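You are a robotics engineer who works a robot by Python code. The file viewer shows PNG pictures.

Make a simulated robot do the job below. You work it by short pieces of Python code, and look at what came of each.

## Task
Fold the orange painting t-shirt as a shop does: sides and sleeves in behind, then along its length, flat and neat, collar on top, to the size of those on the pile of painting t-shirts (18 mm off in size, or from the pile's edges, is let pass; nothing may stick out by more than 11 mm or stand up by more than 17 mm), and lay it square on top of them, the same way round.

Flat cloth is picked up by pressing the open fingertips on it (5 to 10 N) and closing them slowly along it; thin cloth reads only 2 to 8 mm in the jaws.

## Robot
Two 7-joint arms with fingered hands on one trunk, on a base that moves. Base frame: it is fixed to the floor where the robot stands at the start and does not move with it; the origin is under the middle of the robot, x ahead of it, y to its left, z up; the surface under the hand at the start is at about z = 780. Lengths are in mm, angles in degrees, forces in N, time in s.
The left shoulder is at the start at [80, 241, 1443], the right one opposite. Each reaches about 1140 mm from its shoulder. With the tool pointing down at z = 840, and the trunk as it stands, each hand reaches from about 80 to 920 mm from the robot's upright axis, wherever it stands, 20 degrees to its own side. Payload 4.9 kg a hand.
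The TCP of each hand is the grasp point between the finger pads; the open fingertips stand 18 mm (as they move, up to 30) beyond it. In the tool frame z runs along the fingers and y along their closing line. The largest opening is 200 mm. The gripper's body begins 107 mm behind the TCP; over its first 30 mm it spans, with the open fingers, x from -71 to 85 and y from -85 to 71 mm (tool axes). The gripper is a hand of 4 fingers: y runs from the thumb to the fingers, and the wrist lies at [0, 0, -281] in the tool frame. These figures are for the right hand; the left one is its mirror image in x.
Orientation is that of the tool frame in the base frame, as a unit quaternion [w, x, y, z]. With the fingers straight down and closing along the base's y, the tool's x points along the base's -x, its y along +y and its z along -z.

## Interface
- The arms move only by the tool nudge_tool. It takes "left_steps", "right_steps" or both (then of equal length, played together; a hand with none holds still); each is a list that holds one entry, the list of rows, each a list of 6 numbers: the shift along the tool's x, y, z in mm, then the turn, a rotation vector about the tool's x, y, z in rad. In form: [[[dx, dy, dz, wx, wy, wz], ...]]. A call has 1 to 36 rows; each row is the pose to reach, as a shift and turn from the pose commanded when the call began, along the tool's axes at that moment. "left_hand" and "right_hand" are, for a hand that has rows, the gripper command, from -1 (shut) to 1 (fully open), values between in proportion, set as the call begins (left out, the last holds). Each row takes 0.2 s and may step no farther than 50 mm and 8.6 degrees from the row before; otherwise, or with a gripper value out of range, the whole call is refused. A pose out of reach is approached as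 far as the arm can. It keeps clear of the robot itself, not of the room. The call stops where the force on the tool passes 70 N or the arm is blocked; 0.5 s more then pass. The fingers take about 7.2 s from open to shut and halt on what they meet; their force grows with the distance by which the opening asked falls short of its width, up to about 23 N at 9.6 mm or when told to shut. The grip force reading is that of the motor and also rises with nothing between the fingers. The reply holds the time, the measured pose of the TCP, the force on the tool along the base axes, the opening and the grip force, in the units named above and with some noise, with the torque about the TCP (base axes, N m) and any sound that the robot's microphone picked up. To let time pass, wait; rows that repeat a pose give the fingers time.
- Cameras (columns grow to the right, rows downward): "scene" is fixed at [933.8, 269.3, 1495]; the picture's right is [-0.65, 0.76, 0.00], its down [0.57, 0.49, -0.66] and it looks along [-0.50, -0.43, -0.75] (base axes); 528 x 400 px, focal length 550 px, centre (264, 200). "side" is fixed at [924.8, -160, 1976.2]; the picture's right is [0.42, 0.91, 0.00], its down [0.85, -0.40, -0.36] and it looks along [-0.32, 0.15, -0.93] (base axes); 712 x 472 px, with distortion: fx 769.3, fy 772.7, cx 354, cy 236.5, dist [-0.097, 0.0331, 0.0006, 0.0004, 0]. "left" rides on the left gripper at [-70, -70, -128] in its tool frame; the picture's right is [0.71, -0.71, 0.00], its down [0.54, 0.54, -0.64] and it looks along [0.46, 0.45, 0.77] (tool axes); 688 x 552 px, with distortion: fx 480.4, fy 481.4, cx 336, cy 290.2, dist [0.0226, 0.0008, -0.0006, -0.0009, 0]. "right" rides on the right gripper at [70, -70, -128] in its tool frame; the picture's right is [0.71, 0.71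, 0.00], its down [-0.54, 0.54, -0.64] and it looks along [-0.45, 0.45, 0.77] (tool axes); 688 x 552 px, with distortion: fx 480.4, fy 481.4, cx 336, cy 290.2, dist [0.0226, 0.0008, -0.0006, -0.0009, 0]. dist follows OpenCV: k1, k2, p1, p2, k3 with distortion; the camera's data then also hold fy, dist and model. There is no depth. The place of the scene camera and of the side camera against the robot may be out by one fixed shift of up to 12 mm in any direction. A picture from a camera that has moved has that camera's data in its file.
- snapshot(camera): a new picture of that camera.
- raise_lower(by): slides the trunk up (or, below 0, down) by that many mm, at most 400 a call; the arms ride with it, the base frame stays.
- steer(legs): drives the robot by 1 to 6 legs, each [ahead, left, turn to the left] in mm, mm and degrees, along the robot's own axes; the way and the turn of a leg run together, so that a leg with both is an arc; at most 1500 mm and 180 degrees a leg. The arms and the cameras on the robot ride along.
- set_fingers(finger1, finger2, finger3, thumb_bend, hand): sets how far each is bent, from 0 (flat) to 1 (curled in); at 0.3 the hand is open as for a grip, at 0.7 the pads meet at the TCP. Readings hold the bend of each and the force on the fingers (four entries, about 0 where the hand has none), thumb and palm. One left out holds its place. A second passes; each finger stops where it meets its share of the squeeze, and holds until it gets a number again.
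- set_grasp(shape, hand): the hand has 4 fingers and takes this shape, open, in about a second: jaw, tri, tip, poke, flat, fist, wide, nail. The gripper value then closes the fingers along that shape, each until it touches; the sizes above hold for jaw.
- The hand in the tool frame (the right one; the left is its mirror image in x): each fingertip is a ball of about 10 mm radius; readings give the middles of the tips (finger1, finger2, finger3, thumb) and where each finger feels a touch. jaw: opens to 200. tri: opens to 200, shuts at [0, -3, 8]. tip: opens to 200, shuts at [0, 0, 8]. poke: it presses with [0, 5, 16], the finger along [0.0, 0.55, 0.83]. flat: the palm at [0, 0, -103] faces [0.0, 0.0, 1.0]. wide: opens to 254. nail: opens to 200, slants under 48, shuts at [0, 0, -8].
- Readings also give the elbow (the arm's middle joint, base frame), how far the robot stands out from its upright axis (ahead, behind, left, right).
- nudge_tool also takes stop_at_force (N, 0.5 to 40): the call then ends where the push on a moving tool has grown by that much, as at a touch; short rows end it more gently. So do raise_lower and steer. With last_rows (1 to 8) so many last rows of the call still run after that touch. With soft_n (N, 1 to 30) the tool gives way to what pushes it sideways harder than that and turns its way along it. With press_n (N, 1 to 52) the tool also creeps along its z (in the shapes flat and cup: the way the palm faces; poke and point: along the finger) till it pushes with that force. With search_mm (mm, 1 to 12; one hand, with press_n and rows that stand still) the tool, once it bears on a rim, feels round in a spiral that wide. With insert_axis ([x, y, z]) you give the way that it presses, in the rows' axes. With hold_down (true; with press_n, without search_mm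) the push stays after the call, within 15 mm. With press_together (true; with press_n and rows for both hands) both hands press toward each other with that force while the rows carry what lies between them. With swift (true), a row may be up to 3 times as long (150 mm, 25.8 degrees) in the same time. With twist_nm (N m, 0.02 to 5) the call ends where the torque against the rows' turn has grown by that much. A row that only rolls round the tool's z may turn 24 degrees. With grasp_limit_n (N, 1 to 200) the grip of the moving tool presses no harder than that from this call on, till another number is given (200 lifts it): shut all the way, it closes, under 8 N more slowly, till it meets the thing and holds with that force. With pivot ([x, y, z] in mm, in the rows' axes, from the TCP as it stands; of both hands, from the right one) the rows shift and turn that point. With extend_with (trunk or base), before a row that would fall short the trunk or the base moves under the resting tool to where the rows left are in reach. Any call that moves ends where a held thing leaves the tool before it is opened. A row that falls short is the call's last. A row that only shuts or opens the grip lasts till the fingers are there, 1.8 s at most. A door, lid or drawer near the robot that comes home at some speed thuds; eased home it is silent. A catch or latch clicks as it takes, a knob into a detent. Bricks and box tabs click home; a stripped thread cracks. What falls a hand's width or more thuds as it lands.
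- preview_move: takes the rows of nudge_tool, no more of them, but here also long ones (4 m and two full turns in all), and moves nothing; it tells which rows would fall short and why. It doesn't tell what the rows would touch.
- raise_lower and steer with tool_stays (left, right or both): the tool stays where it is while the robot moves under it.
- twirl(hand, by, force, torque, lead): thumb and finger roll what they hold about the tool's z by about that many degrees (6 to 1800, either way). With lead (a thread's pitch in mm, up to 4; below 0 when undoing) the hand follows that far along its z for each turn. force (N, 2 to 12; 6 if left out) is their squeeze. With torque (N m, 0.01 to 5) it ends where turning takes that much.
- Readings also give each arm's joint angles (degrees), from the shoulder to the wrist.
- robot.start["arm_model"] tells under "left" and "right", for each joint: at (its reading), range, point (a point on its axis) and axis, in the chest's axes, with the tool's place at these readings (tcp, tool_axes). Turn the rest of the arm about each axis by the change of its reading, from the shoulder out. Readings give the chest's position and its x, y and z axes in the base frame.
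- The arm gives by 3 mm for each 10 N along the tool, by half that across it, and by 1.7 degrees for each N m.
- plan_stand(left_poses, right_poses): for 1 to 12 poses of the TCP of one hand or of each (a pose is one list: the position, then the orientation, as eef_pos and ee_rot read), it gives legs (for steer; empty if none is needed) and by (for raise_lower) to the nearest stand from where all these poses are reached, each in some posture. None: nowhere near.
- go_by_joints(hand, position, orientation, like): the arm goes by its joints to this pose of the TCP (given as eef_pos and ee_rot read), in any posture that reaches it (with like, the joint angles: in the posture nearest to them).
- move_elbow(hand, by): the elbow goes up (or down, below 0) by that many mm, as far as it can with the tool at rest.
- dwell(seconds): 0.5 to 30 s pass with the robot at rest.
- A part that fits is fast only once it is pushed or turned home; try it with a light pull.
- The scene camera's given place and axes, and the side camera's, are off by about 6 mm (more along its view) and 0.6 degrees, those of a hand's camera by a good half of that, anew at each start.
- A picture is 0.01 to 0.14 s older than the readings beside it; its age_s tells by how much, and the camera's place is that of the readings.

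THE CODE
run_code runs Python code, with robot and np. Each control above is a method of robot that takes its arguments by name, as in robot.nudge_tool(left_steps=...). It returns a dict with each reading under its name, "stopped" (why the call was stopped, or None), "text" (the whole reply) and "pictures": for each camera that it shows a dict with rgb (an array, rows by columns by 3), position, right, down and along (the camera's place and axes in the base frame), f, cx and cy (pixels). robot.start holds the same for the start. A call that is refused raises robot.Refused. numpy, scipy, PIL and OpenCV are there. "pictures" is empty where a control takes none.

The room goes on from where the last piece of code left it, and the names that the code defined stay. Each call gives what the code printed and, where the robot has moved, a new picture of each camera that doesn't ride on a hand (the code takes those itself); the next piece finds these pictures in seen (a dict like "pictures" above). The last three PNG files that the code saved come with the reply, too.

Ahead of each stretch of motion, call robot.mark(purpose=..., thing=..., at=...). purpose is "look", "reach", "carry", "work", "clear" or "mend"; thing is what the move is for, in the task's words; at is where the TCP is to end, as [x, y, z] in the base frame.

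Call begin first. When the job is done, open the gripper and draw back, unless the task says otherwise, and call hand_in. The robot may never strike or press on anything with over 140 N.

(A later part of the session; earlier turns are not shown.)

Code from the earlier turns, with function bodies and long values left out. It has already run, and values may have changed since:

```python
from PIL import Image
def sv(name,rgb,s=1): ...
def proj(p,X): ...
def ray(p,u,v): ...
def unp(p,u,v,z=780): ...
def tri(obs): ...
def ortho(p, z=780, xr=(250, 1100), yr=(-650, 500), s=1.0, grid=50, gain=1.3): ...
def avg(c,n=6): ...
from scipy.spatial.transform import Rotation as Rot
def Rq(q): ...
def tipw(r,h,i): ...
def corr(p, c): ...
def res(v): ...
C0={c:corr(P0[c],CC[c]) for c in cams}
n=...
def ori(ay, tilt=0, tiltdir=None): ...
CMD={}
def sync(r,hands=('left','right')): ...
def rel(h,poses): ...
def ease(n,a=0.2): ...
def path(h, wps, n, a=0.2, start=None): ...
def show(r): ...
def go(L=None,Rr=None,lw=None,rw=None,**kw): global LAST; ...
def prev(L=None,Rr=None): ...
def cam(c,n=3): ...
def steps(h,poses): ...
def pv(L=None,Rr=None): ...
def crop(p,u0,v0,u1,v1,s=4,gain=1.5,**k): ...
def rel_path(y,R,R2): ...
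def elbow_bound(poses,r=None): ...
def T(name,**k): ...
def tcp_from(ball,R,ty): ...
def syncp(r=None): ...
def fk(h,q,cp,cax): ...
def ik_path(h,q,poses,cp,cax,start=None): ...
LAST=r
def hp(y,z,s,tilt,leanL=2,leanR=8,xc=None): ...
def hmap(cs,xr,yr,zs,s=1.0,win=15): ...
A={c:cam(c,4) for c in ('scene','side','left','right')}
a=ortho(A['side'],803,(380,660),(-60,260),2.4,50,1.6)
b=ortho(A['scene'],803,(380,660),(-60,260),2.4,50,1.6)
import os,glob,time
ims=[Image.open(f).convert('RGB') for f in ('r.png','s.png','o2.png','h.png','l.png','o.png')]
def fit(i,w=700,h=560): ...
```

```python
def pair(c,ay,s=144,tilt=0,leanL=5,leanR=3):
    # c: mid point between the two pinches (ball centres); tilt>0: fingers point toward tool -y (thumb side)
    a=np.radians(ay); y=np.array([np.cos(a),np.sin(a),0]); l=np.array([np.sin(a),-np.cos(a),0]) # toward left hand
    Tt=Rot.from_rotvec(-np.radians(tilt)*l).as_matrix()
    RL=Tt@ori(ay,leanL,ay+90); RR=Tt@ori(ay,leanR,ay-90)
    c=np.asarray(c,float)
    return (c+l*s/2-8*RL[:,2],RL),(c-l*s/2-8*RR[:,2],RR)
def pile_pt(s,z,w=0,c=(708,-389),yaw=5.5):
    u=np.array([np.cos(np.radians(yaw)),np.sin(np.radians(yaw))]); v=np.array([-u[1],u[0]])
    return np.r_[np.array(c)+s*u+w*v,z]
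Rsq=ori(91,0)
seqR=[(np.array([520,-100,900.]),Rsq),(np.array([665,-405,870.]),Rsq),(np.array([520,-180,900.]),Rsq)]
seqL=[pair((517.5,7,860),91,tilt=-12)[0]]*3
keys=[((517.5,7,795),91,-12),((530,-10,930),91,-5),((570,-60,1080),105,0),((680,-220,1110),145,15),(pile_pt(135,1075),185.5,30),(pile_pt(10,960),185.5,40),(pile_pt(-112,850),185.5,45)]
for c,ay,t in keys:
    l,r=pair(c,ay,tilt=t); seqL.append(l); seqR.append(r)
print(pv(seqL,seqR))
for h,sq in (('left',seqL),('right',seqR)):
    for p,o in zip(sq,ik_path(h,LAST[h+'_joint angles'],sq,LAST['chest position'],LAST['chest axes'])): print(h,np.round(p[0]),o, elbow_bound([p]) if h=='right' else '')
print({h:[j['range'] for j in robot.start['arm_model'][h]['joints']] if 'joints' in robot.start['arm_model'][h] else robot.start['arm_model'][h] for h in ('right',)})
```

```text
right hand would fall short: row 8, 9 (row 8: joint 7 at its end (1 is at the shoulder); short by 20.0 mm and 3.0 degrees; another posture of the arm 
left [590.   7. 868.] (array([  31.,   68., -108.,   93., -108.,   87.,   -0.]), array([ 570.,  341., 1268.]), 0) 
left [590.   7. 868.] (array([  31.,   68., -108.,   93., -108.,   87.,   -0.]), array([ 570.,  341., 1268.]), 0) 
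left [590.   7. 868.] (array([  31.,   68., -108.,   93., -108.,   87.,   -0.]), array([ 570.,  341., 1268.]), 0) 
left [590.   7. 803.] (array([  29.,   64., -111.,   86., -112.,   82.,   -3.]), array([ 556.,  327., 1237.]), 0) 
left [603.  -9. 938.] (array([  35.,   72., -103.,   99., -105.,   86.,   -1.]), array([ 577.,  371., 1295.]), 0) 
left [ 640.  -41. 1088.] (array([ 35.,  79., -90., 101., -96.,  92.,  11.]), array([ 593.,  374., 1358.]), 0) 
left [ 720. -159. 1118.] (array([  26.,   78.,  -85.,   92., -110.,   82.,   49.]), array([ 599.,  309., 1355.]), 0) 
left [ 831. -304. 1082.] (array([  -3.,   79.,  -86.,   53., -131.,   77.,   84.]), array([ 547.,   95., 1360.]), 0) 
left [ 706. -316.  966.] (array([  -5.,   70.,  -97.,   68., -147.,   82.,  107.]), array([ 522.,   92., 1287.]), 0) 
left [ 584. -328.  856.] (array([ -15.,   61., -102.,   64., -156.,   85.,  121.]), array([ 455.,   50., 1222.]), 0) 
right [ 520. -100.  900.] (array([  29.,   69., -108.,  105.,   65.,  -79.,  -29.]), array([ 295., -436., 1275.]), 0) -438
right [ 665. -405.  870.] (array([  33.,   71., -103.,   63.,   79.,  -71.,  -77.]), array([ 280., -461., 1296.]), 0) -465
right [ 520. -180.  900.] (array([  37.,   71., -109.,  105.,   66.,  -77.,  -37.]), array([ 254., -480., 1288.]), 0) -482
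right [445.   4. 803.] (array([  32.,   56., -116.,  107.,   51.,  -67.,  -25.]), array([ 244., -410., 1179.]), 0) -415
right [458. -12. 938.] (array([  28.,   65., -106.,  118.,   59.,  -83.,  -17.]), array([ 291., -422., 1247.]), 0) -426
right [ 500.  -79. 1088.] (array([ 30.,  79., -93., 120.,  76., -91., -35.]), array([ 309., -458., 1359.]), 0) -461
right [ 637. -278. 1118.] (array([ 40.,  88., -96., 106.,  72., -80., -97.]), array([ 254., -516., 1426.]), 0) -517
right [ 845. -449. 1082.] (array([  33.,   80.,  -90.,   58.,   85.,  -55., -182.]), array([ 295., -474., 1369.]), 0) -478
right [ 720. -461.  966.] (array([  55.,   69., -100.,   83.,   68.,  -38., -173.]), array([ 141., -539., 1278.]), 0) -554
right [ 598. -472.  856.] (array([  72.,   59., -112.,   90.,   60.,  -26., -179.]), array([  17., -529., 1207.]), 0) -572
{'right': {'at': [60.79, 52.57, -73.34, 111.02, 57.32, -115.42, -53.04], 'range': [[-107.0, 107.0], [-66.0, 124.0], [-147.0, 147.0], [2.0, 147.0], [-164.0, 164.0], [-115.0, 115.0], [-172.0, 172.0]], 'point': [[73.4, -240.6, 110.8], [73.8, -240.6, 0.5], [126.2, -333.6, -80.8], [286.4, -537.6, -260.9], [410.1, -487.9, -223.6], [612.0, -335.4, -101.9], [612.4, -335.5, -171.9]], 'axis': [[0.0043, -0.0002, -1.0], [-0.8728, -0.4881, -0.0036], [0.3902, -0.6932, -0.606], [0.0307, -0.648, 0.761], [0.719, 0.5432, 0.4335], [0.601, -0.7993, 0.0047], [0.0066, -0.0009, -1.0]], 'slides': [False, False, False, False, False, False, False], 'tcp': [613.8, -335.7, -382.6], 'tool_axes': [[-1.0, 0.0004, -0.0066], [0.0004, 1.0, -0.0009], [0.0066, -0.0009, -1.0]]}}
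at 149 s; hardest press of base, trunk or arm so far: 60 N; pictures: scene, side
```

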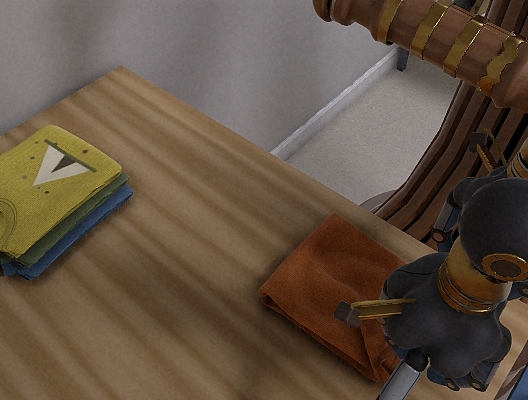

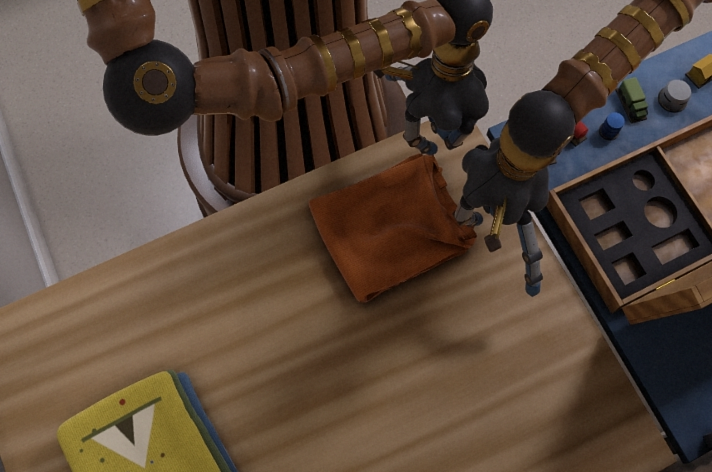

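```python
def pair(c,ay,s=144,tilt=0,leanL=5,leanR=3,skL=0,skR=0):
    a=np.radians(ay); l=np.array([np.sin(a),-np.cos(a),0]) # toward left hand
    Tt=Rot.from_rotvec(-np.radians(tilt)*l).as_matrix()
    RL=Tt@ori(ay,leanL,ay+90)@Rot.from_rotvec([0,0,-np.radians(skL)]).as_matrix(); RR=Tt@ori(ay,leanR,ay-90)@Rot.from_rotvec([0,0,-np.radians(skR)]).as_matrix()
    c=np.asarray(c,float)
    return (c+l*s/2-8*RL[:,2],RL),(c-l*s/2-8*RR[:,2],RR)
def trial(sk0,sk1,tilts,leanR=3,leanL=5,prev=False):
    seqR=[(np.array([520,-100,900.]),Rsq),(np.array([665,-405,870.]),Rsq),(np.array([520,-180,900.]),Rsq)]
    seqL=[pair((517.5,7,860),91,tilt=-12)[0]]*3
    keys=[((517.5,7,795),91,-12,sk0),((530,-10,930),91,-5,sk0),((570,-60,1080),105,0,sk0),((680,-220,1110),145,tilts[0]/2,(sk0+sk1)/2),(pile_pt(135,1075),185.5,tilts[0],sk1),(pile_pt(10,960),185.5,tilts[1],sk1),(pile_pt(-112,850),185.5,tilts[2],sk1)]
    for c,ay,t,sk in keys:
        l,r=pair(c,ay,tilt=t,skR=sk,leanR=leanR,leanL=leanL); seqL.append(l); seqR.append(r)
    o=ik_path('right',LAST['right_joint angles'],seqR,LAST['chest position'],LAST['chest axes'])
    print(sk0,sk1,tilts,leanR,[(x[0][5:].tolist(),x[1].tolist()) for x in o[-3:]])
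    if prev: print(robot.preview_move(left_steps=rel('left',seqL),right_steps=rel('right',seqR))['text'][:700])
    return seqL,seqR
for t in ((30,40,45),(20,25,30),(40,45,45)):
    for lr in (3,-5,10):
        trial(-8,-16,t,lr)
_=trial(-8,-16,(25,35,40),prev=True)
```

```text
-8 -16 (30, 40, 45) 3 [([-56.0, -166.0], [294.0, -473.0, 1363.0]), ([-40.0, -158.0], [139.0, -536.0, 1268.0]), ([-28.0, -165.0], [13.0, -523.0, 1198.0])]
-8 -16 (30, 40, 45) -5 [([-54.0, -153.0], [295.0, -477.0, 1379.0]), ([-40.0, -138.0], [148.0, -541.0, 1288.0]), ([-30.0, -138.0], [16.0, -526.0, 1201.0])]
-8 -16 (30, 40, 45) 10 [([-59.0, -178.0], [302.0, -464.0, 1354.0]), ([-44.0, -175.0], [139.0, -526.0, 1249.0]), ([-35.0, -189.0], [12.0, -503.0, 1170.0])]
-8 -16 (20, 25, 30) 3 [([-67.0, -172.0], [342.0, -426.0, 1379.0]), ([-56.0, -160.0], [199.0, -521.0, 1299.0]), ([-45.0, -161.0], [67.0, -533.0, 1224.0])]
-8 -16 (20, 25, 30) -5 [([-65.0, -161.0], [336.0, -435.0, 1387.0]), ([-55.0, -147.0], [206.0, -525.0, 1318.0]), ([-45.0, -142.0], [78.0, -542.0, 1244.0])]
-8 -16 (20, 25, 30) 10 [([-70.0, -183.0], [356.0, -406.0, 1377.0]), ([-58.0, -171.0], [201.0, -514.0, 1285.0]), ([-49.0, -176.0], [67.0, -522.0, 1206.0])]
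-8 -16 (40, 45, 45) 3 [([-42.0, -162.0], [256.0, -503.0, 1356.0]), ([-31.0, -155.0], [127.0, -544.0, 1277.0]), ([-24.0, -160.0], [24.0, -538.0, 1222.0])]
-8 -16 (40, 45, 45) -5 [([-41.0, -144.0], [262.0, -504.0, 1380.0]), ([-34.0, -131.0], [136.0, -546.0, 1289.0]), ([-28.0, -133.0], [24.0, -536.0, 1219.0])]
-8 -16 (40, 45, 45) 10 [([-47.0, -177.0], [260.0, -495.0, 1336.0]), ([-36.0, -177.0], [124.0, -532.0, 1251.0]), ([-32.0, -188.0], [18.0, -518.0, 1190.0])]
-8 -16 (25, 35, 40) 3 [([-61.0, -169.0], [317.0, -453.0, 1371.0]), ([-46.0, -159.0], [157.0, -532.0, 1277.0]), ([-34.0, -164.0], [27.0, -526.0, 1202.0])]
every row is in reach
left fingertips at the last pose, as now bent (base frame): [[572.0, -190.0, 854.0], [566.0, -331.0, 829.0], [546.0, -301.0, 898.0], [595.0, -328.0, 857.0]]
right fingertips at the last pose, as now bent (base frame): [[575.0, -620.0, 836.0], [579.0, -466.0, 831.0], [560.0, -505.0, 894.0], [609.0, -474.0, 857.0]]
at 149 s; hardest press of base, trunk or arm so far: 60 N; pictures: scene, side
```

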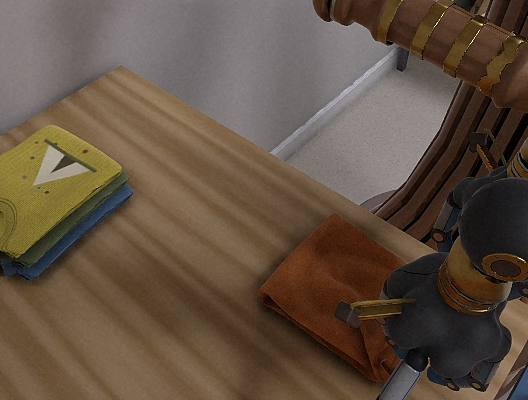

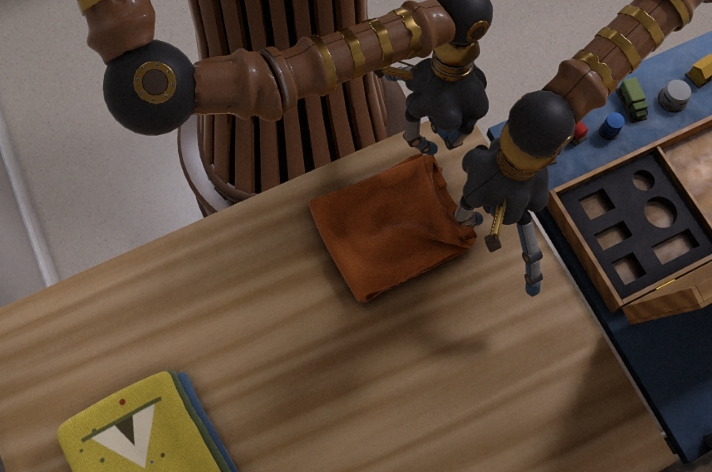

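```python
robot.mark(purpose="mend",thing="top (yellow) t-shirt of the pile",at=[665,-405,855])
r=robot.set_fingers(finger1=0.25,finger2=0.70,thumb=0.58,hand='right'); LAST=r
r=robot.set_fingers(finger1=0.0,finger2=0.70,thumb=0.58,hand='left'); LAST=r
print(r['left_fingertips'],r['right_fingertips'],r['left_bend'],r['right_bend'])
Rsq=ori(88,2,268)
Lpre=pair((517.5,0,870),91,tilt=-12,leanL=7,leanR=-2)[0]
n=24
Rp=path('right',[(0.45,(530,-90,915),ori(91,4,330)),(0.85,(650,-375,905),Rsq),(1,(665,-403,872),Rsq)],n)
Lp=path('left',[(0.25,(588,205,880),CMD['left'][1]),(0.7,(592,60,890),Lpre[1]),(1,Lpre[0],Lpre[1])],n)
print(steps('right',Rp),steps('left',Lp),elbow_bound(Rp)); print(pv(Lp,Rp))
```

```text
Traceback (most recent call last):
  File "code72", line 2, in <module>
    r=robot.set_fingers(finger1=0.25,finger2=0.70,thumb=0.58,hand='right'); LAST=r
Refused: name a hand and at least one of finger1, finger2, finger3, thumb_bend, and nothing else
at 149 s; hardest press of base, trunk or arm so far: 60 N; pictures: none, as the robot has not moved
```

```python
r=robot.set_fingers(finger1=0.25,finger2=0.70,thumb_bend=0.58,hand='right'); LAST=r
r=robot.set_fingers(finger1=0.0,finger2=0.70,thumb_bend=0.58,hand='left'); LAST=r
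print(r['left_fingertips'],r['right_fingertips'],r['left_bend'],r['right_bend'])
Rsq=ori(88,2,268)
Lpre=pair((517.5,0,870),91,tilt=-12,leanL=7,leanR=-2)[0]
n=24
Rp=path('right',[(0.45,(530,-90,915),ori(91,4,330)),(0.85,(650,-375,905),Rsq),(1,(665,-403,872),Rsq)],n)
Lp=path('left',[(0.25,(588,205,880),CMD['left'][1]),(0.7,(592,60,890),Lpre[1]),(1,Lpre[0],Lpre[1])],n)
print(steps('right',Rp),steps('left',Lp),elbow_bound(Rp)); print(pv(Lp,Rp))
```

```text
[[-139.6, -0.5, -10.1], [-1.0, 12.7, 9.0], [-26.7, -0.1, -56.2], [0.1, -42.2, 8.5]] [[116.9, 0.0, 5.1], [0.0, 9.8, 7.8], [26.2, 0.3, -56.9], [0.2, -42.6, 7.3]] [0.1, 0.69, 1.0, 0.57] [0.25, 0.7, 1.0, 0.57]
(44.7, 0.7) (19.9, 2.0) -486
every row is in reach
at 151 s; hardest press of base, trunk or arm so far: 60 N; pictures: scene, side
```

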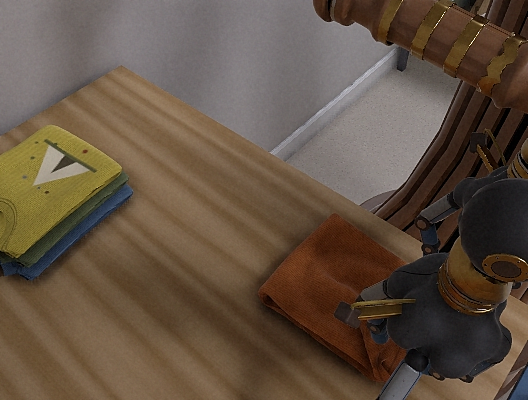

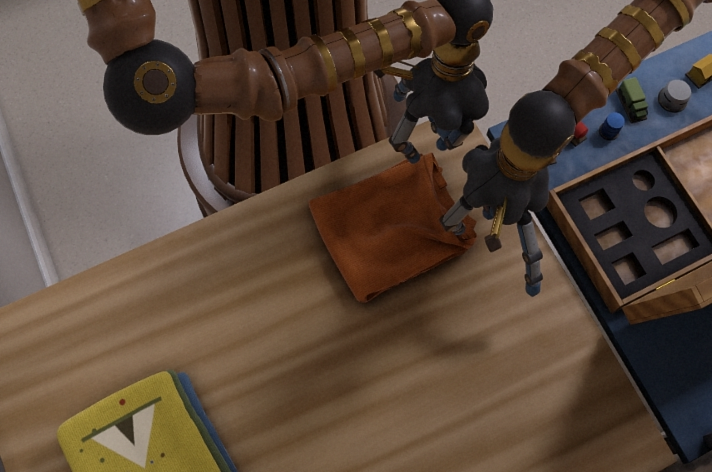

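```python
Lpre=pair((517.5,5,868),91,tilt=-12,leanL=3,leanR=3)[0]
Rsq=ori(90,0)
Rp=path('right',[(0.45,(530,-90,915),ori(91,3,330)),(0.85,(652,-368,903),Rsq),(1,(665,-395,868),Rsq)],n)
Lp=path('left',[(0.25,(588,205,880),CMD['left'][1]),(0.7,(592,60,890),Lpre[1]),(1,Lpre[0],Lpre[1])],n)
r=go(Lp,Rp)
A={c:cam(c,3) for c in ('scene','side','left','right')}
sv('c.png',np.hstack([A['left']['rgb'],A['right']['rgb']]))
```

```text
t 157.5 stopped None chest [7.5, 96.7, 1444.3]
left [589.9, 4.5, 875.8] z [-0.06  0.21 -0.98] ay 91.2 F [-0.2, 0.7, -0.8] w 131.2 gf 0.0 ff [0.0, 0.1, 0.0, 0.0, 0.1, 0.0] tips [0.7, 9.9, 8.3] [0.0, -42.6, 8.7] q [31.4, 70.0, -109.1, 96.5, -109.6, 86.4, 2.6] el [573.0, 343.0, 1279.0]
right [664.4, -396.4, 868.3] z [ 0.  0. -1.] ay 90.1 F [-1.0, -0.7, 1.3] w 109.9 gf 0.0 ff [0.0, 0.0, 0.0, 0.1, 0.1, 0.0] tips [0.0, 9.8, 7.8] [0.2, -42.6, 7.3] q [33.8, 71.0, -102.0, 66.6, 76.3, -71.7, -73.1] el [274.0, -469.0, 1290.0]
at 158 s; hardest press of base, trunk or arm so far: 60 N; pictures: scene, side, c.png
```

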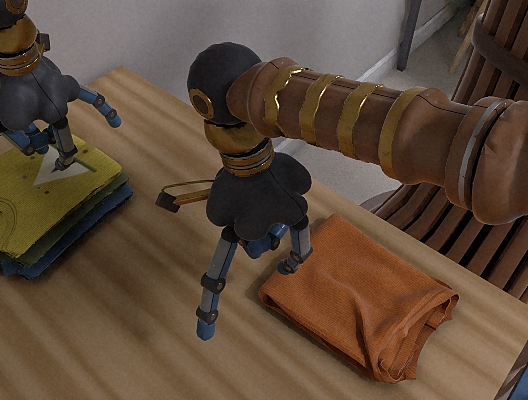

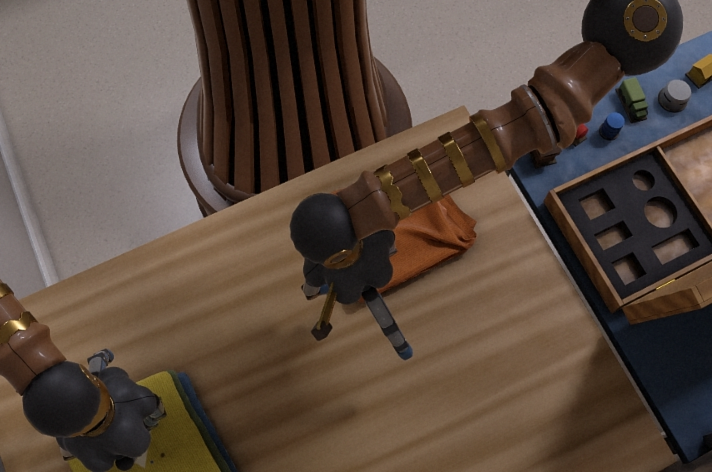

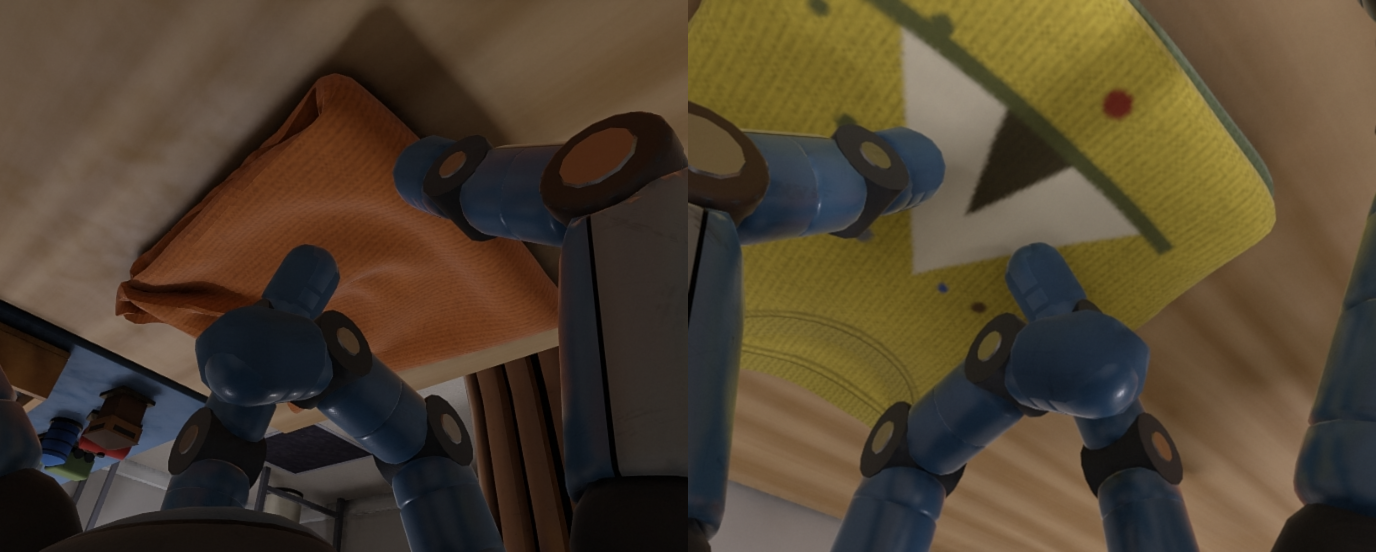

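```python
A['scene']=cam('scene',8)
sv('a.png',crop(A['scene'],245,200,475,395,5.5,1.5))
B0=A.copy()
```

```text
at 158 s; hardest press of base, trunk or arm so far: 60 N; pictures: a.png
```

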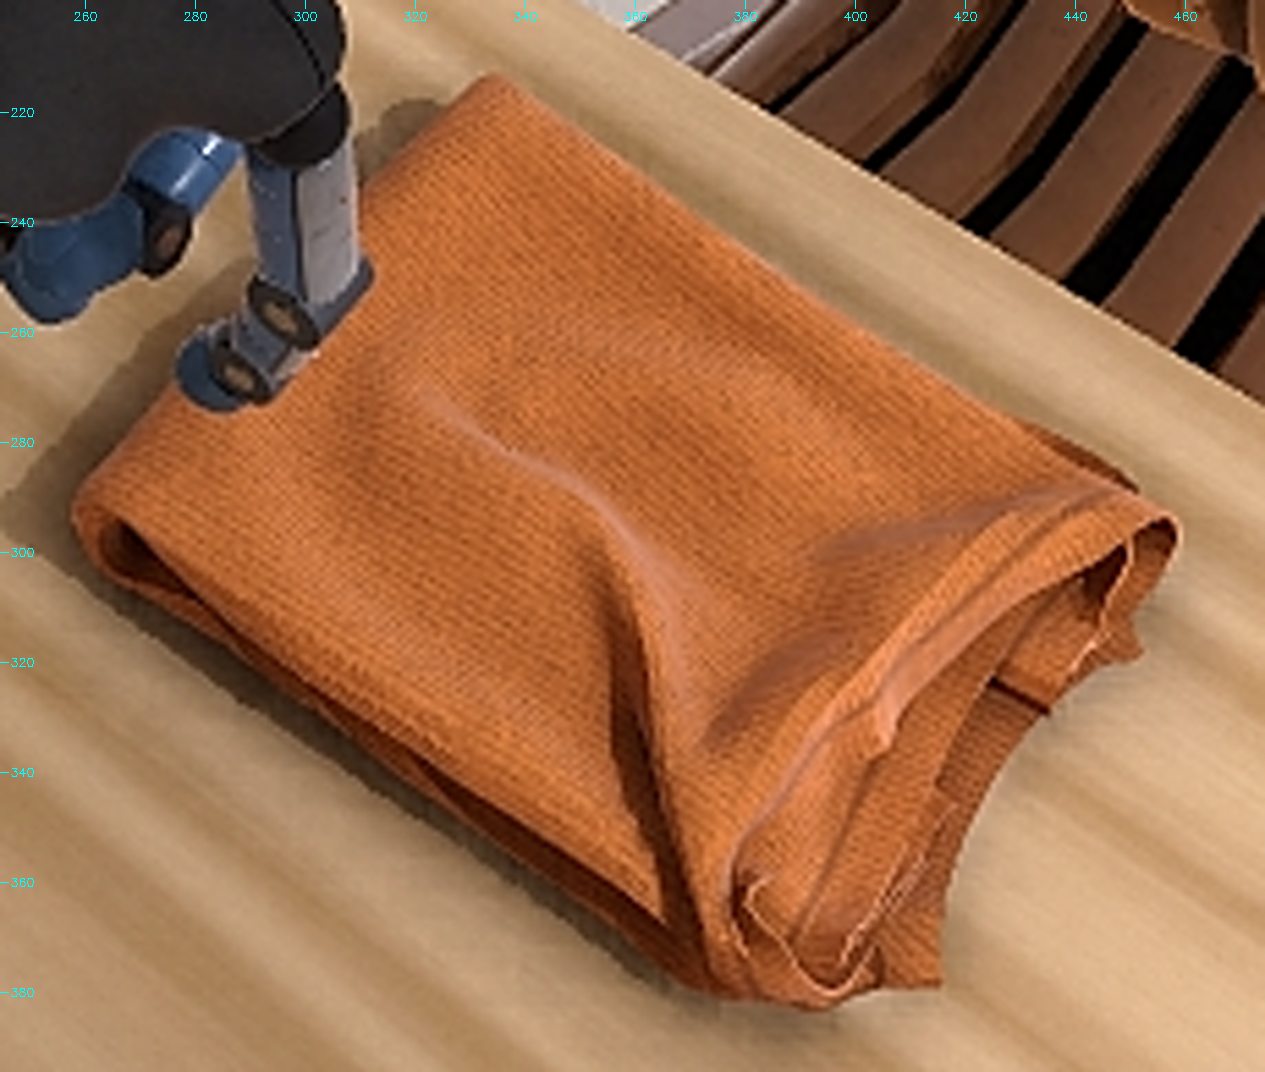

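```python
r=go(None,[(np.array([665,-395,z]),Rsq) for z in (862,857,854,852.5,851.5)],stop_at_force=6)
print(r['right_fingertips'])
```

```text
t 158.7 stopped stopped in row 3 (right hand): the force on the tool changed by as much as was asked; the commanded pose now lies on the row's line, as far along as the tool got chest [7.6, 96.6, 1445.1]
left [589.9, 3.9, 874.8] z [-0.06  0.21 -0.98] ay 91.2 F [-0.3, 0.1, -0.5] w 131.2 gf 0.0 ff [0.0, 0.0, 0.0, 0.0, 0.1, 0.1] tips [0.7, 9.9, 8.3] [0.0, -42.6, 8.7] q [31.3, 69.9, -109.1, 96.3, -109.7, 86.3, 2.5] el [573.0, 342.0, 1279.0]
right [664.9, -395.4, 860.6] z [ 0.  0. -1.] ay 90.1 F [-0.9, -1.3, 0.9] w 109.9 gf 0.4 ff [0.0, 0.5, 0.1, 0.0, 0.1, 0.2] tips [0.3, 9.2, 9.6] [0.2, -42.6, 7.3] q [33.3, 70.7, -102.7, 65.6, 76.6, -70.7, -73.3] el [276.0, -466.0, 1289.0]
[[116.9, 0.0, 5.1], [0.3, 9.2, 9.6], [26.2, 0.3, -56.9], [0.2, -42.6, 7.3]]
at 159 s; hardest press of base, trunk or arm so far: 60 N; pictures: scene, side
```

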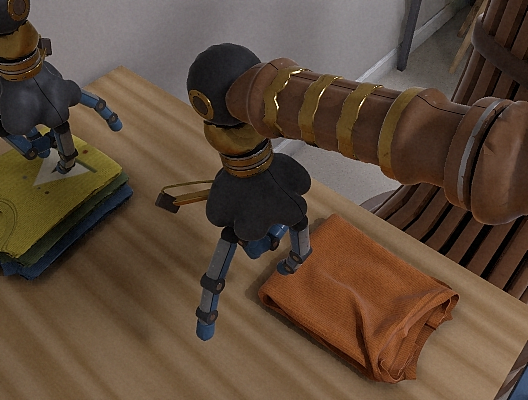

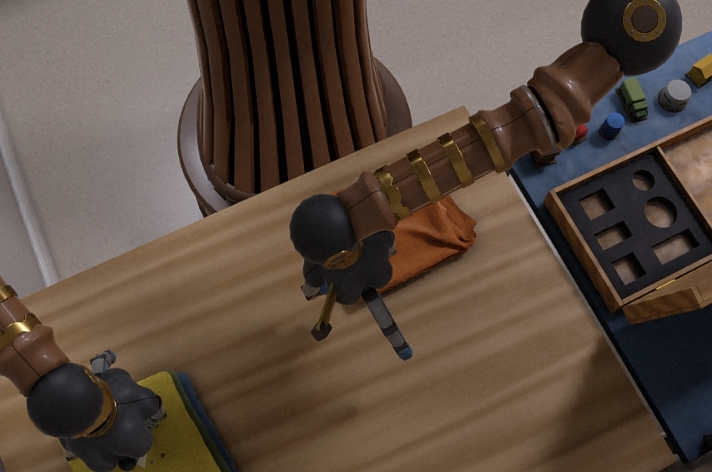

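```python
p0=np.array([664.9,-395.4,857.8])
rows=[(p0,Rsq),(p0,Rsq)]+[(p0+np.array([-3.5,16,0])*s,ori(90+1.0*s)) for s in (0.1,0.28,0.5,0.72,0.9,1)]
r=go(None,rows)
print(r['right_fingertips'])
A={c:cam(c,3) for c in ('scene','side','right')}
a=ortho(C0['scene'],837,(540,900),(-560,-240),2.2,50,1.3); b=ortho(A['scene'],837,(540,900),(-560,-240),2.2,50,1.3)
sv('a.png',np.hstack([a,b]))
```

```text
t 160.8 stopped None chest [7.2, 96.8, 1445.2]
left [589.9, 4.0, 875.0] z [-0.06  0.21 -0.98] ay 91.2 F [-0.3, 0.1, -0.5] w 131.2 gf 0.1 ff [0.0, 0.1, 0.0, 0.0, 0.0, 0.0] tips [0.7, 9.9, 8.3] [0.0, -42.6, 8.7] q [31.3, 69.9, -109.1, 96.3, -109.7, 86.3, 2.5] el [573.0, 342.0, 1279.0]
right [661.4, -380.3, 859.0] z [ 0. -0. -1.] ay 90.6 F [0.1, -3.2, 2.3] w 109.5 gf 1.7 ff [0.0, 3.2, 0.0, 0.1, 0.0, 0.0] tips [-0.1, 9.9, 9.6] [0.2, -42.6, 7.3] q [33.3, 70.4, -102.9, 67.6, 75.5, -70.9, -71.6] el [276.0, -465.0, 1286.0]
[[116.9, 0.0, 5.1], [-0.1, 9.9, 9.6], [26.2, 0.3, -56.9], [0.2, -42.6, 7.3]]
at 161 s; hardest press of base, trunk or arm so far: 60 N; pictures: scene, side, a.png
```

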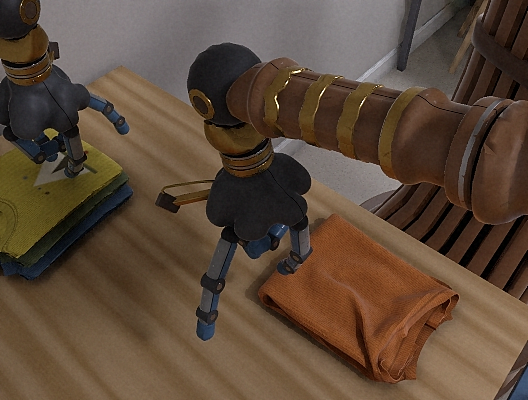

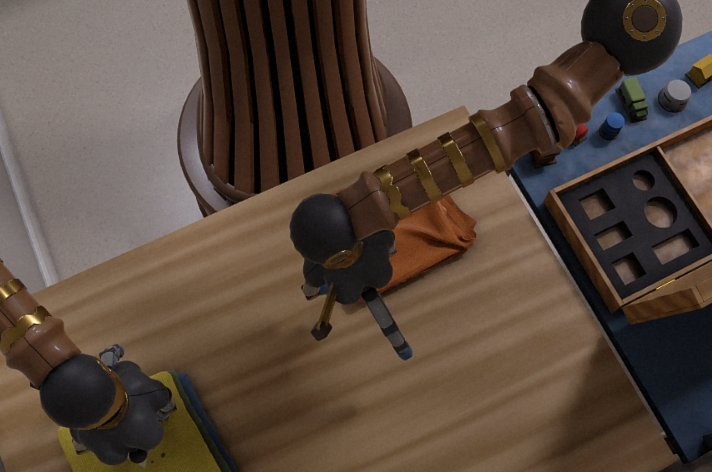

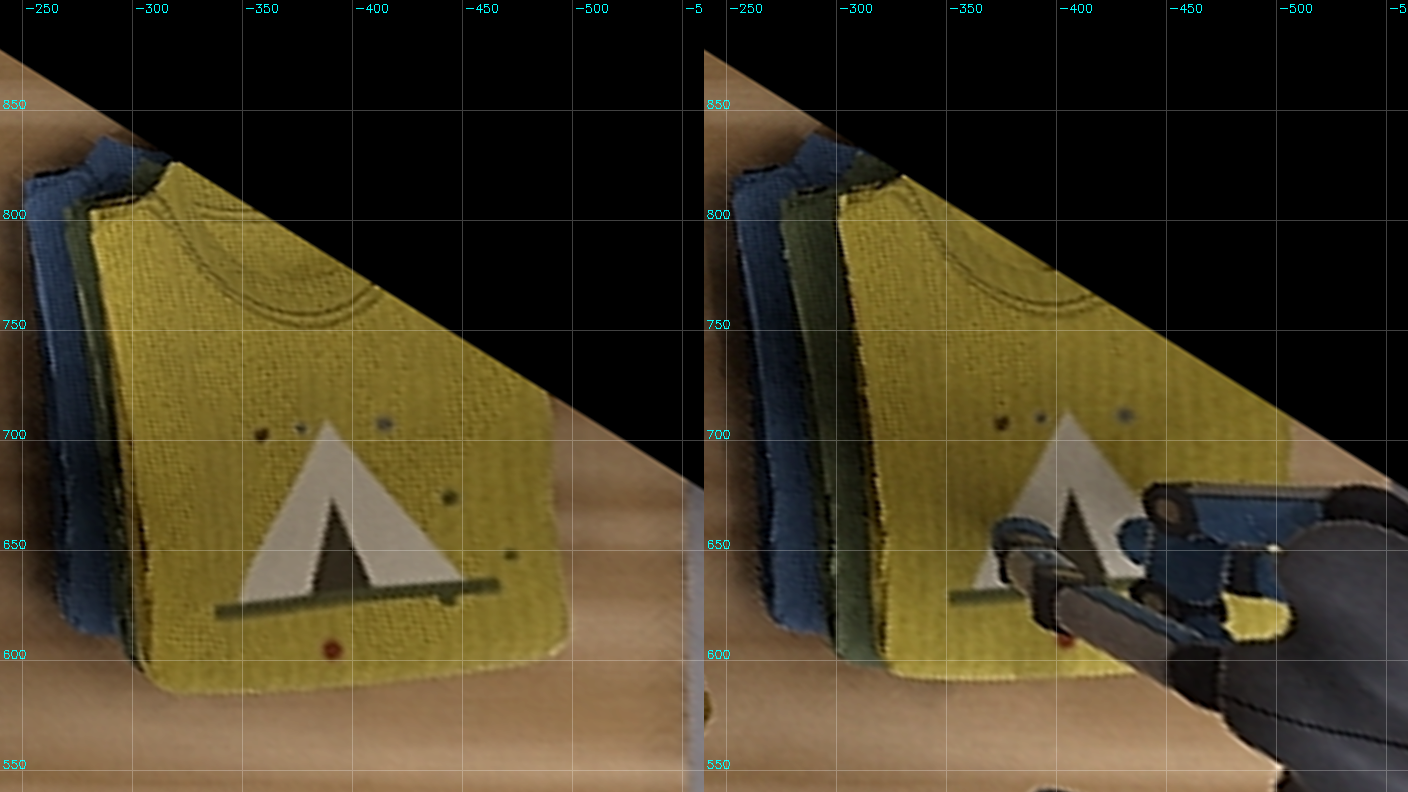

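```python
p0=np.array([661.4,-379.6,856.2])
rows=[(p0,ori(91,2.2,90)),(p0,ori(91,2.2,90))]+[(p0+np.array([-3.5,15,0])*s,ori(91+1.0*s,2.2,90)) for s in (0.1,0.28,0.5,0.72,0.9,1)]
r=go(None,rows)
print(r['right_fingertips'])
A={c:cam(c,3) for c in ('scene','side','right')}
a=ortho(C0['scene'],837,(540,900),(-560,-240),2.2,50,1.3); b=ortho(A['scene'],837,(540,900),(-560,-240),2.2,50,1.3)
sv('a.png',np.hstack([a,b]))
```

```text
t 162.9 stopped None chest [6.6, 97.7, 1445.2]
left [589.7, 4.6, 875.1] z [-0.06  0.21 -0.98] ay 91.2 F [-0.2, 0.3, -0.3] w 131.2 gf 0.1 ff [0.0, 0.0, 0.1, 0.0, 0.0, 0.1] tips [0.7, 9.9, 8.3] [0.0, -42.6, 8.7] q [31.3, 69.9, -109.1, 96.2, -109.7, 86.3, 2.5] el [572.0, 342.0, 1279.0]
right [657.9, -363.0, 858.9] z [-0.    0.03 -1.  ] ay 92.1 F [-1.8, 0.4, 5.6] w 109.5 gf 2.9 ff [0.0, 0.1, 0.0, 0.0, 6.3, 0.0] tips [0.7, 10.0, 8.4] [0.3, -40.6, 8.2] q [33.5, 69.7, -102.2, 68.7, 76.2, -71.1, -72.7] el [274.0, -464.0, 1282.0]
[[116.9, 0.0, 5.1], [0.7, 10.0, 8.4], [26.2, 0.3, -56.9], [0.3, -40.6, 8.2]]
at 163 s; hardest press of base, trunk or arm so far: 60 N; pictures: scene, side, a.png
```

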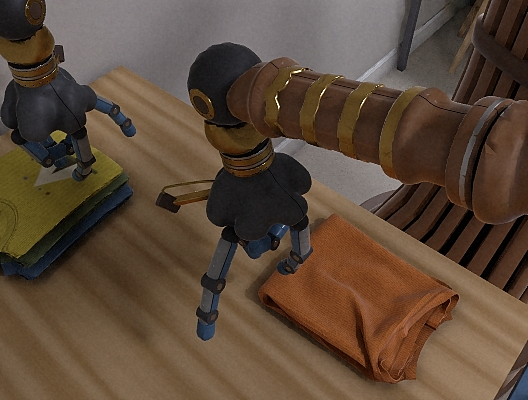

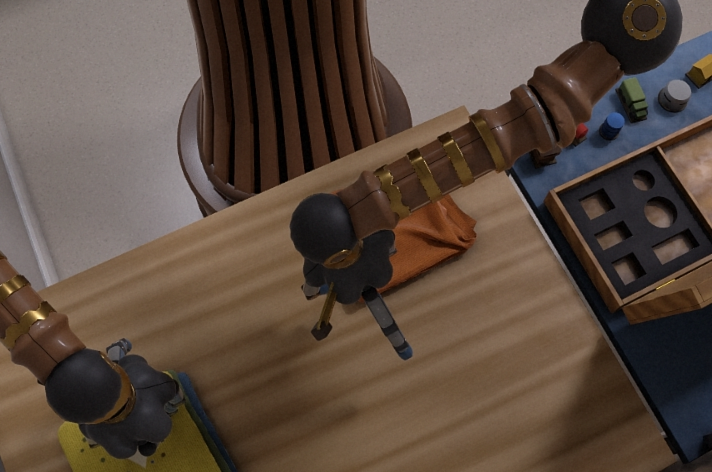

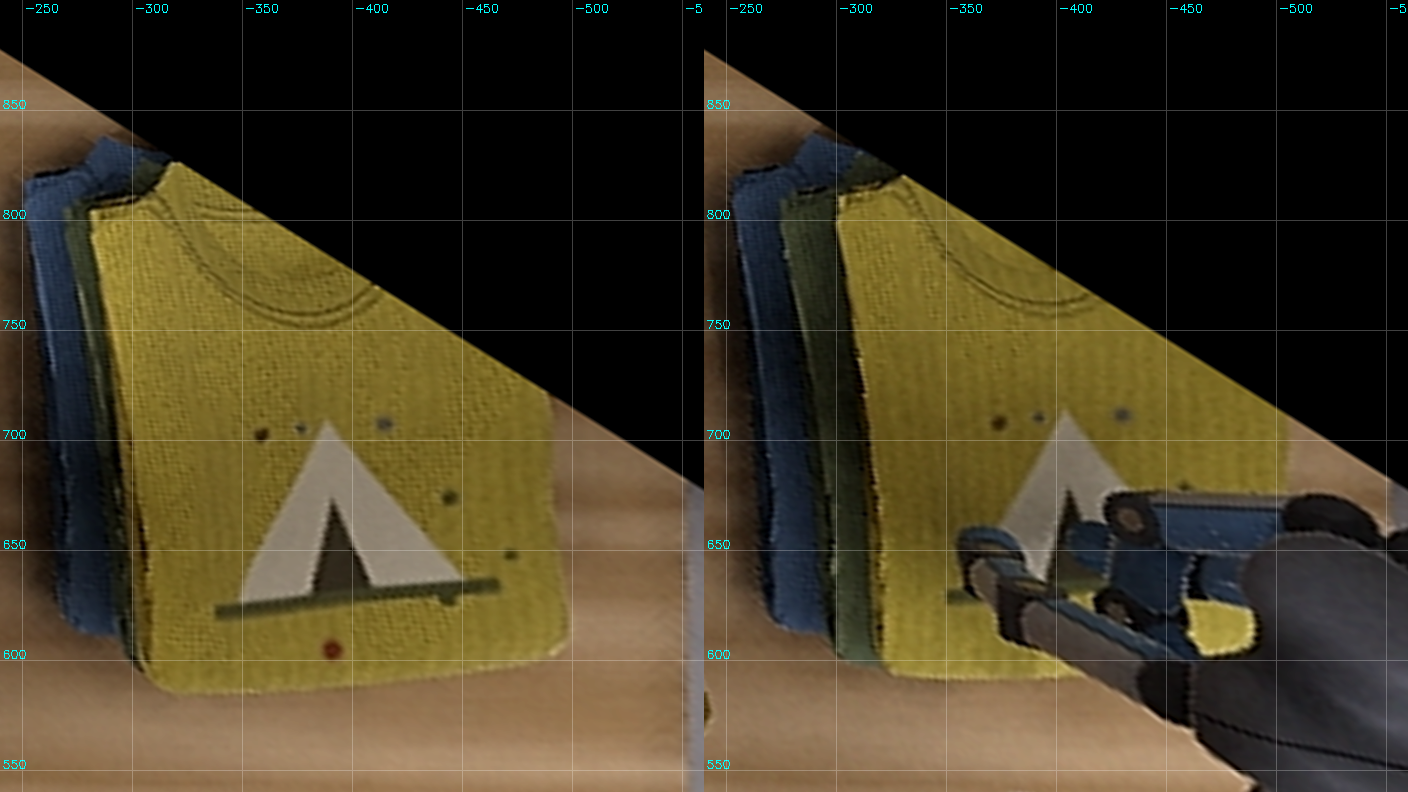

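```python
Rh=Rot.from_rotvec([0,-np.radians(7),0]).as_matrix()@ori(95,16,95)
print(np.round(Rh[:,2],2))
def hook(ball): return (tcp_from(ball,Rh,-110),Rh)
h0=hook((718,-523,860)); h1=hook((718,-523,824)); h2=hook((717,-497,824))
for nm,pt in (('f1',(149,0,-16)),('f2',(0,10,8))): print(nm,np.round(h1[0]+Rh@np.array(pt)))
Rp=path('right',[(0.25,(661,-365,878),ori(92,4,80)),(1,*h0)],9)
print(steps('right',Rp),elbow_bound(Rp+[h1,h2]),pv(None,Rp+[h1,h2]), h0[0], h1[0]-281*Rh[:,2])
```

```text
[ 0.09  0.27 -0.96]
f1 [ 556. -437.  858.]
f2 [ 704. -408.  856.]
(17.1, 2.3) -480 every row is in reach [ 704.41142632 -419.86028923  896.62718564] [ 678.19299673 -497.01964999 1129.55101686]
at 163 s; hardest press of base, trunk or arm so far: 60 N; pictures: scene, side
```

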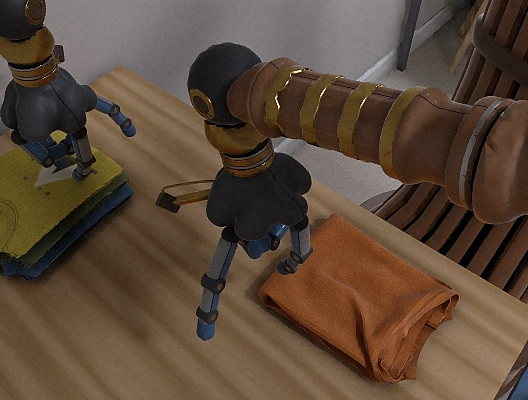

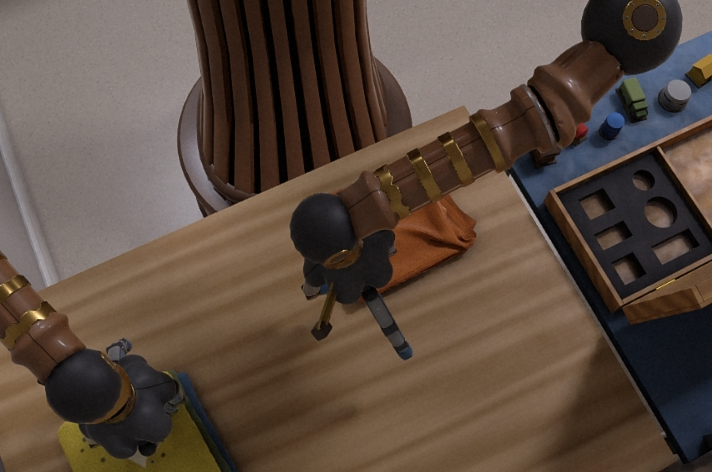

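```python
robot.mark(purpose="mend",thing="top (yellow) t-shirt of the pile",at=list(np.round(h2[0])))
r=go(None,Rp)
r=robot.set_fingers(finger1=0.05,thumb_bend=0.3,hand='right'); LAST=r
print(r['right_fingertips'],r['right_bend'])
A={c:cam(c,3) for c in ('scene','side','right')}
R=Rq(r['right_ee_rot']); print(np.round([np.array(r['right_eef_pos'])+R@np.array(t) for t in r['right_fingertips']]))
sv('a.png',crop(A['right'],0,0,688,552,1.4,1.4,step=40))
sv('b.png',ortho(A['right'],838,(560,860),(-580,-280),2.5,50,1.3))
```

```text
t 165.5 stopped None chest [7.4, 96.4, 1445.1]
left [589.7, 3.8, 875.1] z [-0.06  0.21 -0.98] ay 91.2 F [-0.2, 0.2, -0.8] w 131.2 gf 0.1 ff [0.0, 0.0, 0.0, 0.0, 0.0, 0.1] tips [0.7, 9.9, 8.3] [0.0, -42.6, 8.7] q [31.3, 69.9, -109.1, 96.3, -109.7, 86.3, 2.6] el [573.0, 343.0, 1279.0]
right [704.2, -420.8, 896.7] z [ 0.09  0.28 -0.96] ay 97.0 F [-0.6, -0.7, -0.4] w 109.5 gf 0.1 ff [0.0, 0.1, 0.1, 0.0, 0.0, 0.0] tips [0.7, 10.0, 8.4] [-0.1, -41.8, 8.0] q [33.4, 67.9, -89.8, 52.1, 88.8, -71.7, -99.8] el [274.0, -461.0, 1277.0]
[[140.7, 1.2, -9.2], [0.7, 10.0, 8.4], [26.2, 0.3, -56.9], [-0.3, -94.1, 10.9]] [0.04, 0.7, 1.0, 0.44]
[[ 564. -434.  889.]
 [ 703. -409.  891.]
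 [ 673. -438.  948.]
 [ 717. -508.  861.]]
at 167 s; hardest press of base, trunk or arm so far: 60 N; pictures: scene, side, a.png, b.png
```

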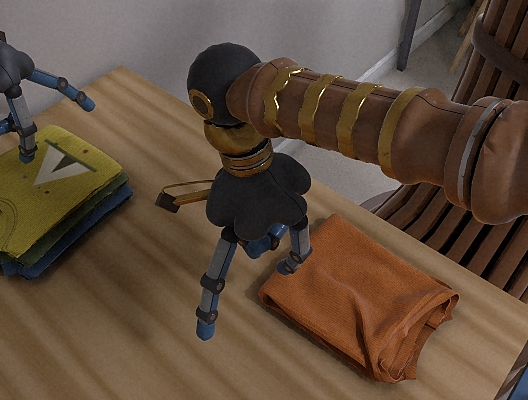

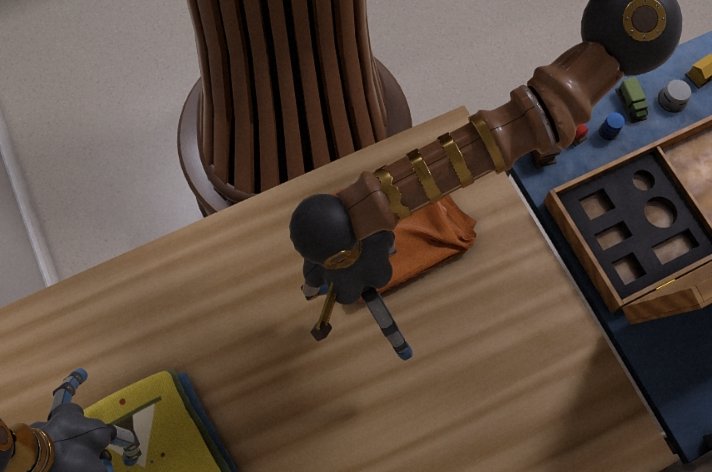

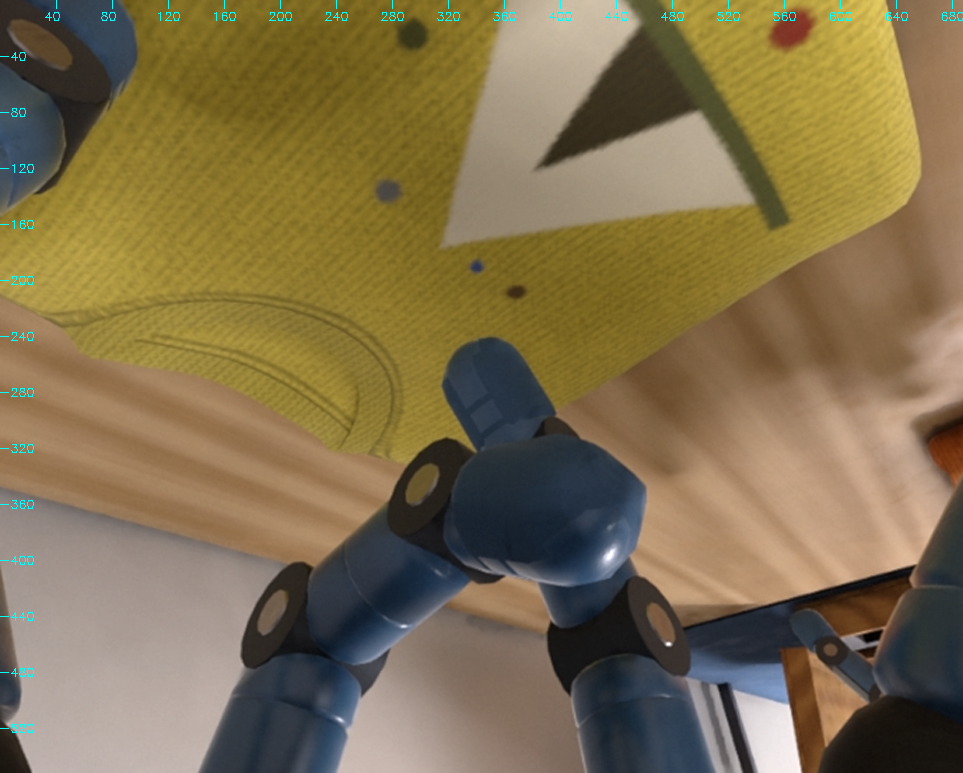

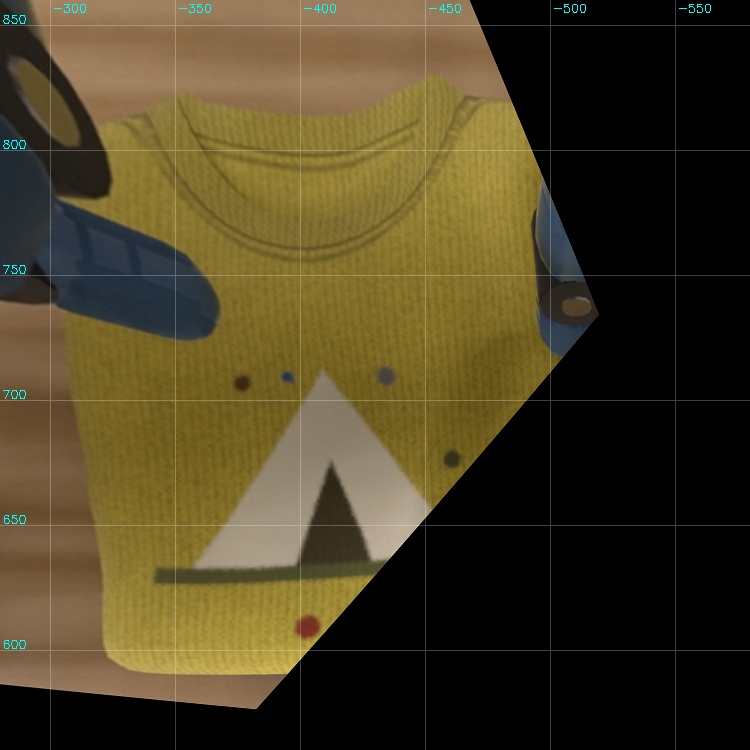

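```python
print(robot.preview_move(right_steps=rel('right',[h1]))['text'])
```

```text
every row is in reach
right fingertips at the last pose, as now bent (base frame): [[565.0, -435.0, 852.0], [704.0, -409.0, 855.0], [673.0, -438.0, 912.0], [716.0, -507.0, 825.0]]
at 167 s; hardest press of base, trunk or arm so far: 60 N; pictures: scene, side
```

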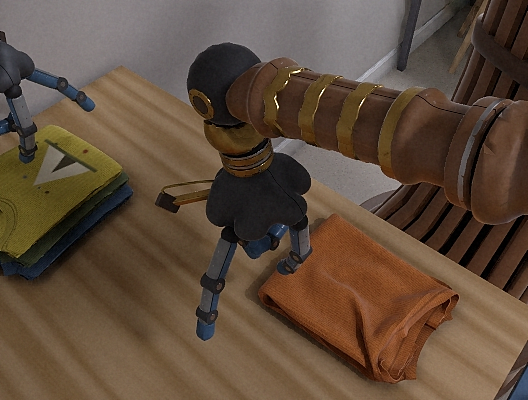

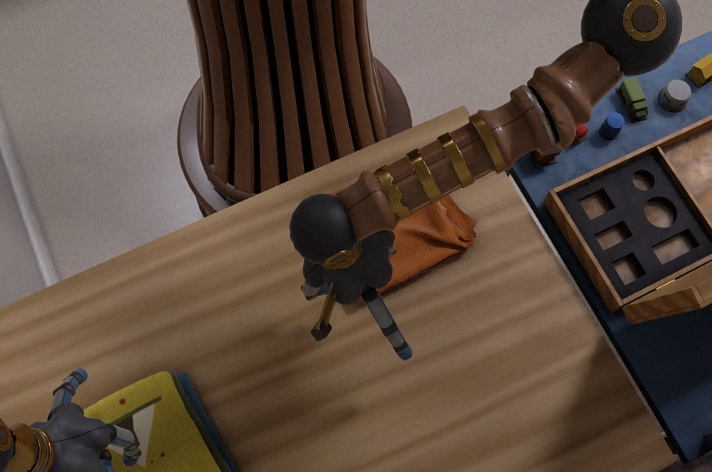

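```python
def hook(ball,t=(-0.3,-94,11)): return (np.asarray(ball,float)-Rh@np.array(t),Rh)
Rp=path('right',[(0.45,*hook((718,-522,852))),(1,*hook((718,-523,824)))],6)
print(pv(None,Rp))
r=go(None,Rp)
def tipsw(r,h): 
    R=Rq(r[h+'_ee_rot']); return np.round([np.array(r[h+'_eef_pos'])+R@np.array(t) for t in r[h+'_fingertips']],1)
print(r['right_fingertips'],tipsw(r,'right'))
```

```text
every row is in reach
t 168.4 stopped None chest [7.8, 96.5, 1444.4]
left [590.0, 3.8, 874.9] z [-0.06  0.21 -0.98] ay 91.2 F [-0.2, 0.3, -0.9] w 131.2 gf 0.0 ff [0.0, 0.0, 0.0, 0.0, 0.1, 0.0] tips [0.7, 9.9, 8.3] [0.0, -42.6, 8.7] q [31.3, 69.9, -109.1, 96.4, -109.7, 86.3, 2.6] el [573.0, 343.0, 1278.0]
right [706.1, -436.4, 858.7] z [ 0.09  0.28 -0.96] ay 97.0 F [-1.5, -1.5, 1.8] w 167.6 gf 0.5 ff [0.0, 0.2, 0.1, 0.0, 0.0, 0.1] tips [0.7, 10.0, 8.4] [0.2, -116.5, 6.9] q [30.0, 66.3, -90.0, 42.9, 90.8, -69.5, -106.3] el [289.0, -441.0, 1265.0]
[[140.7, 1.2, -9.2], [0.7, 10.0, 8.4], [26.2, 0.3, -56.9], [0.2, -116.5, 6.9]] [[ 566.  -450.2  851.4]
 [ 705.  -424.6  853.2]
 [ 675.1 -454.1  910.2]
 [ 720.1 -546.   821.2]]
at 168 s; hardest press of base, trunk or arm so far: 60 N; pictures: scene, side
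```

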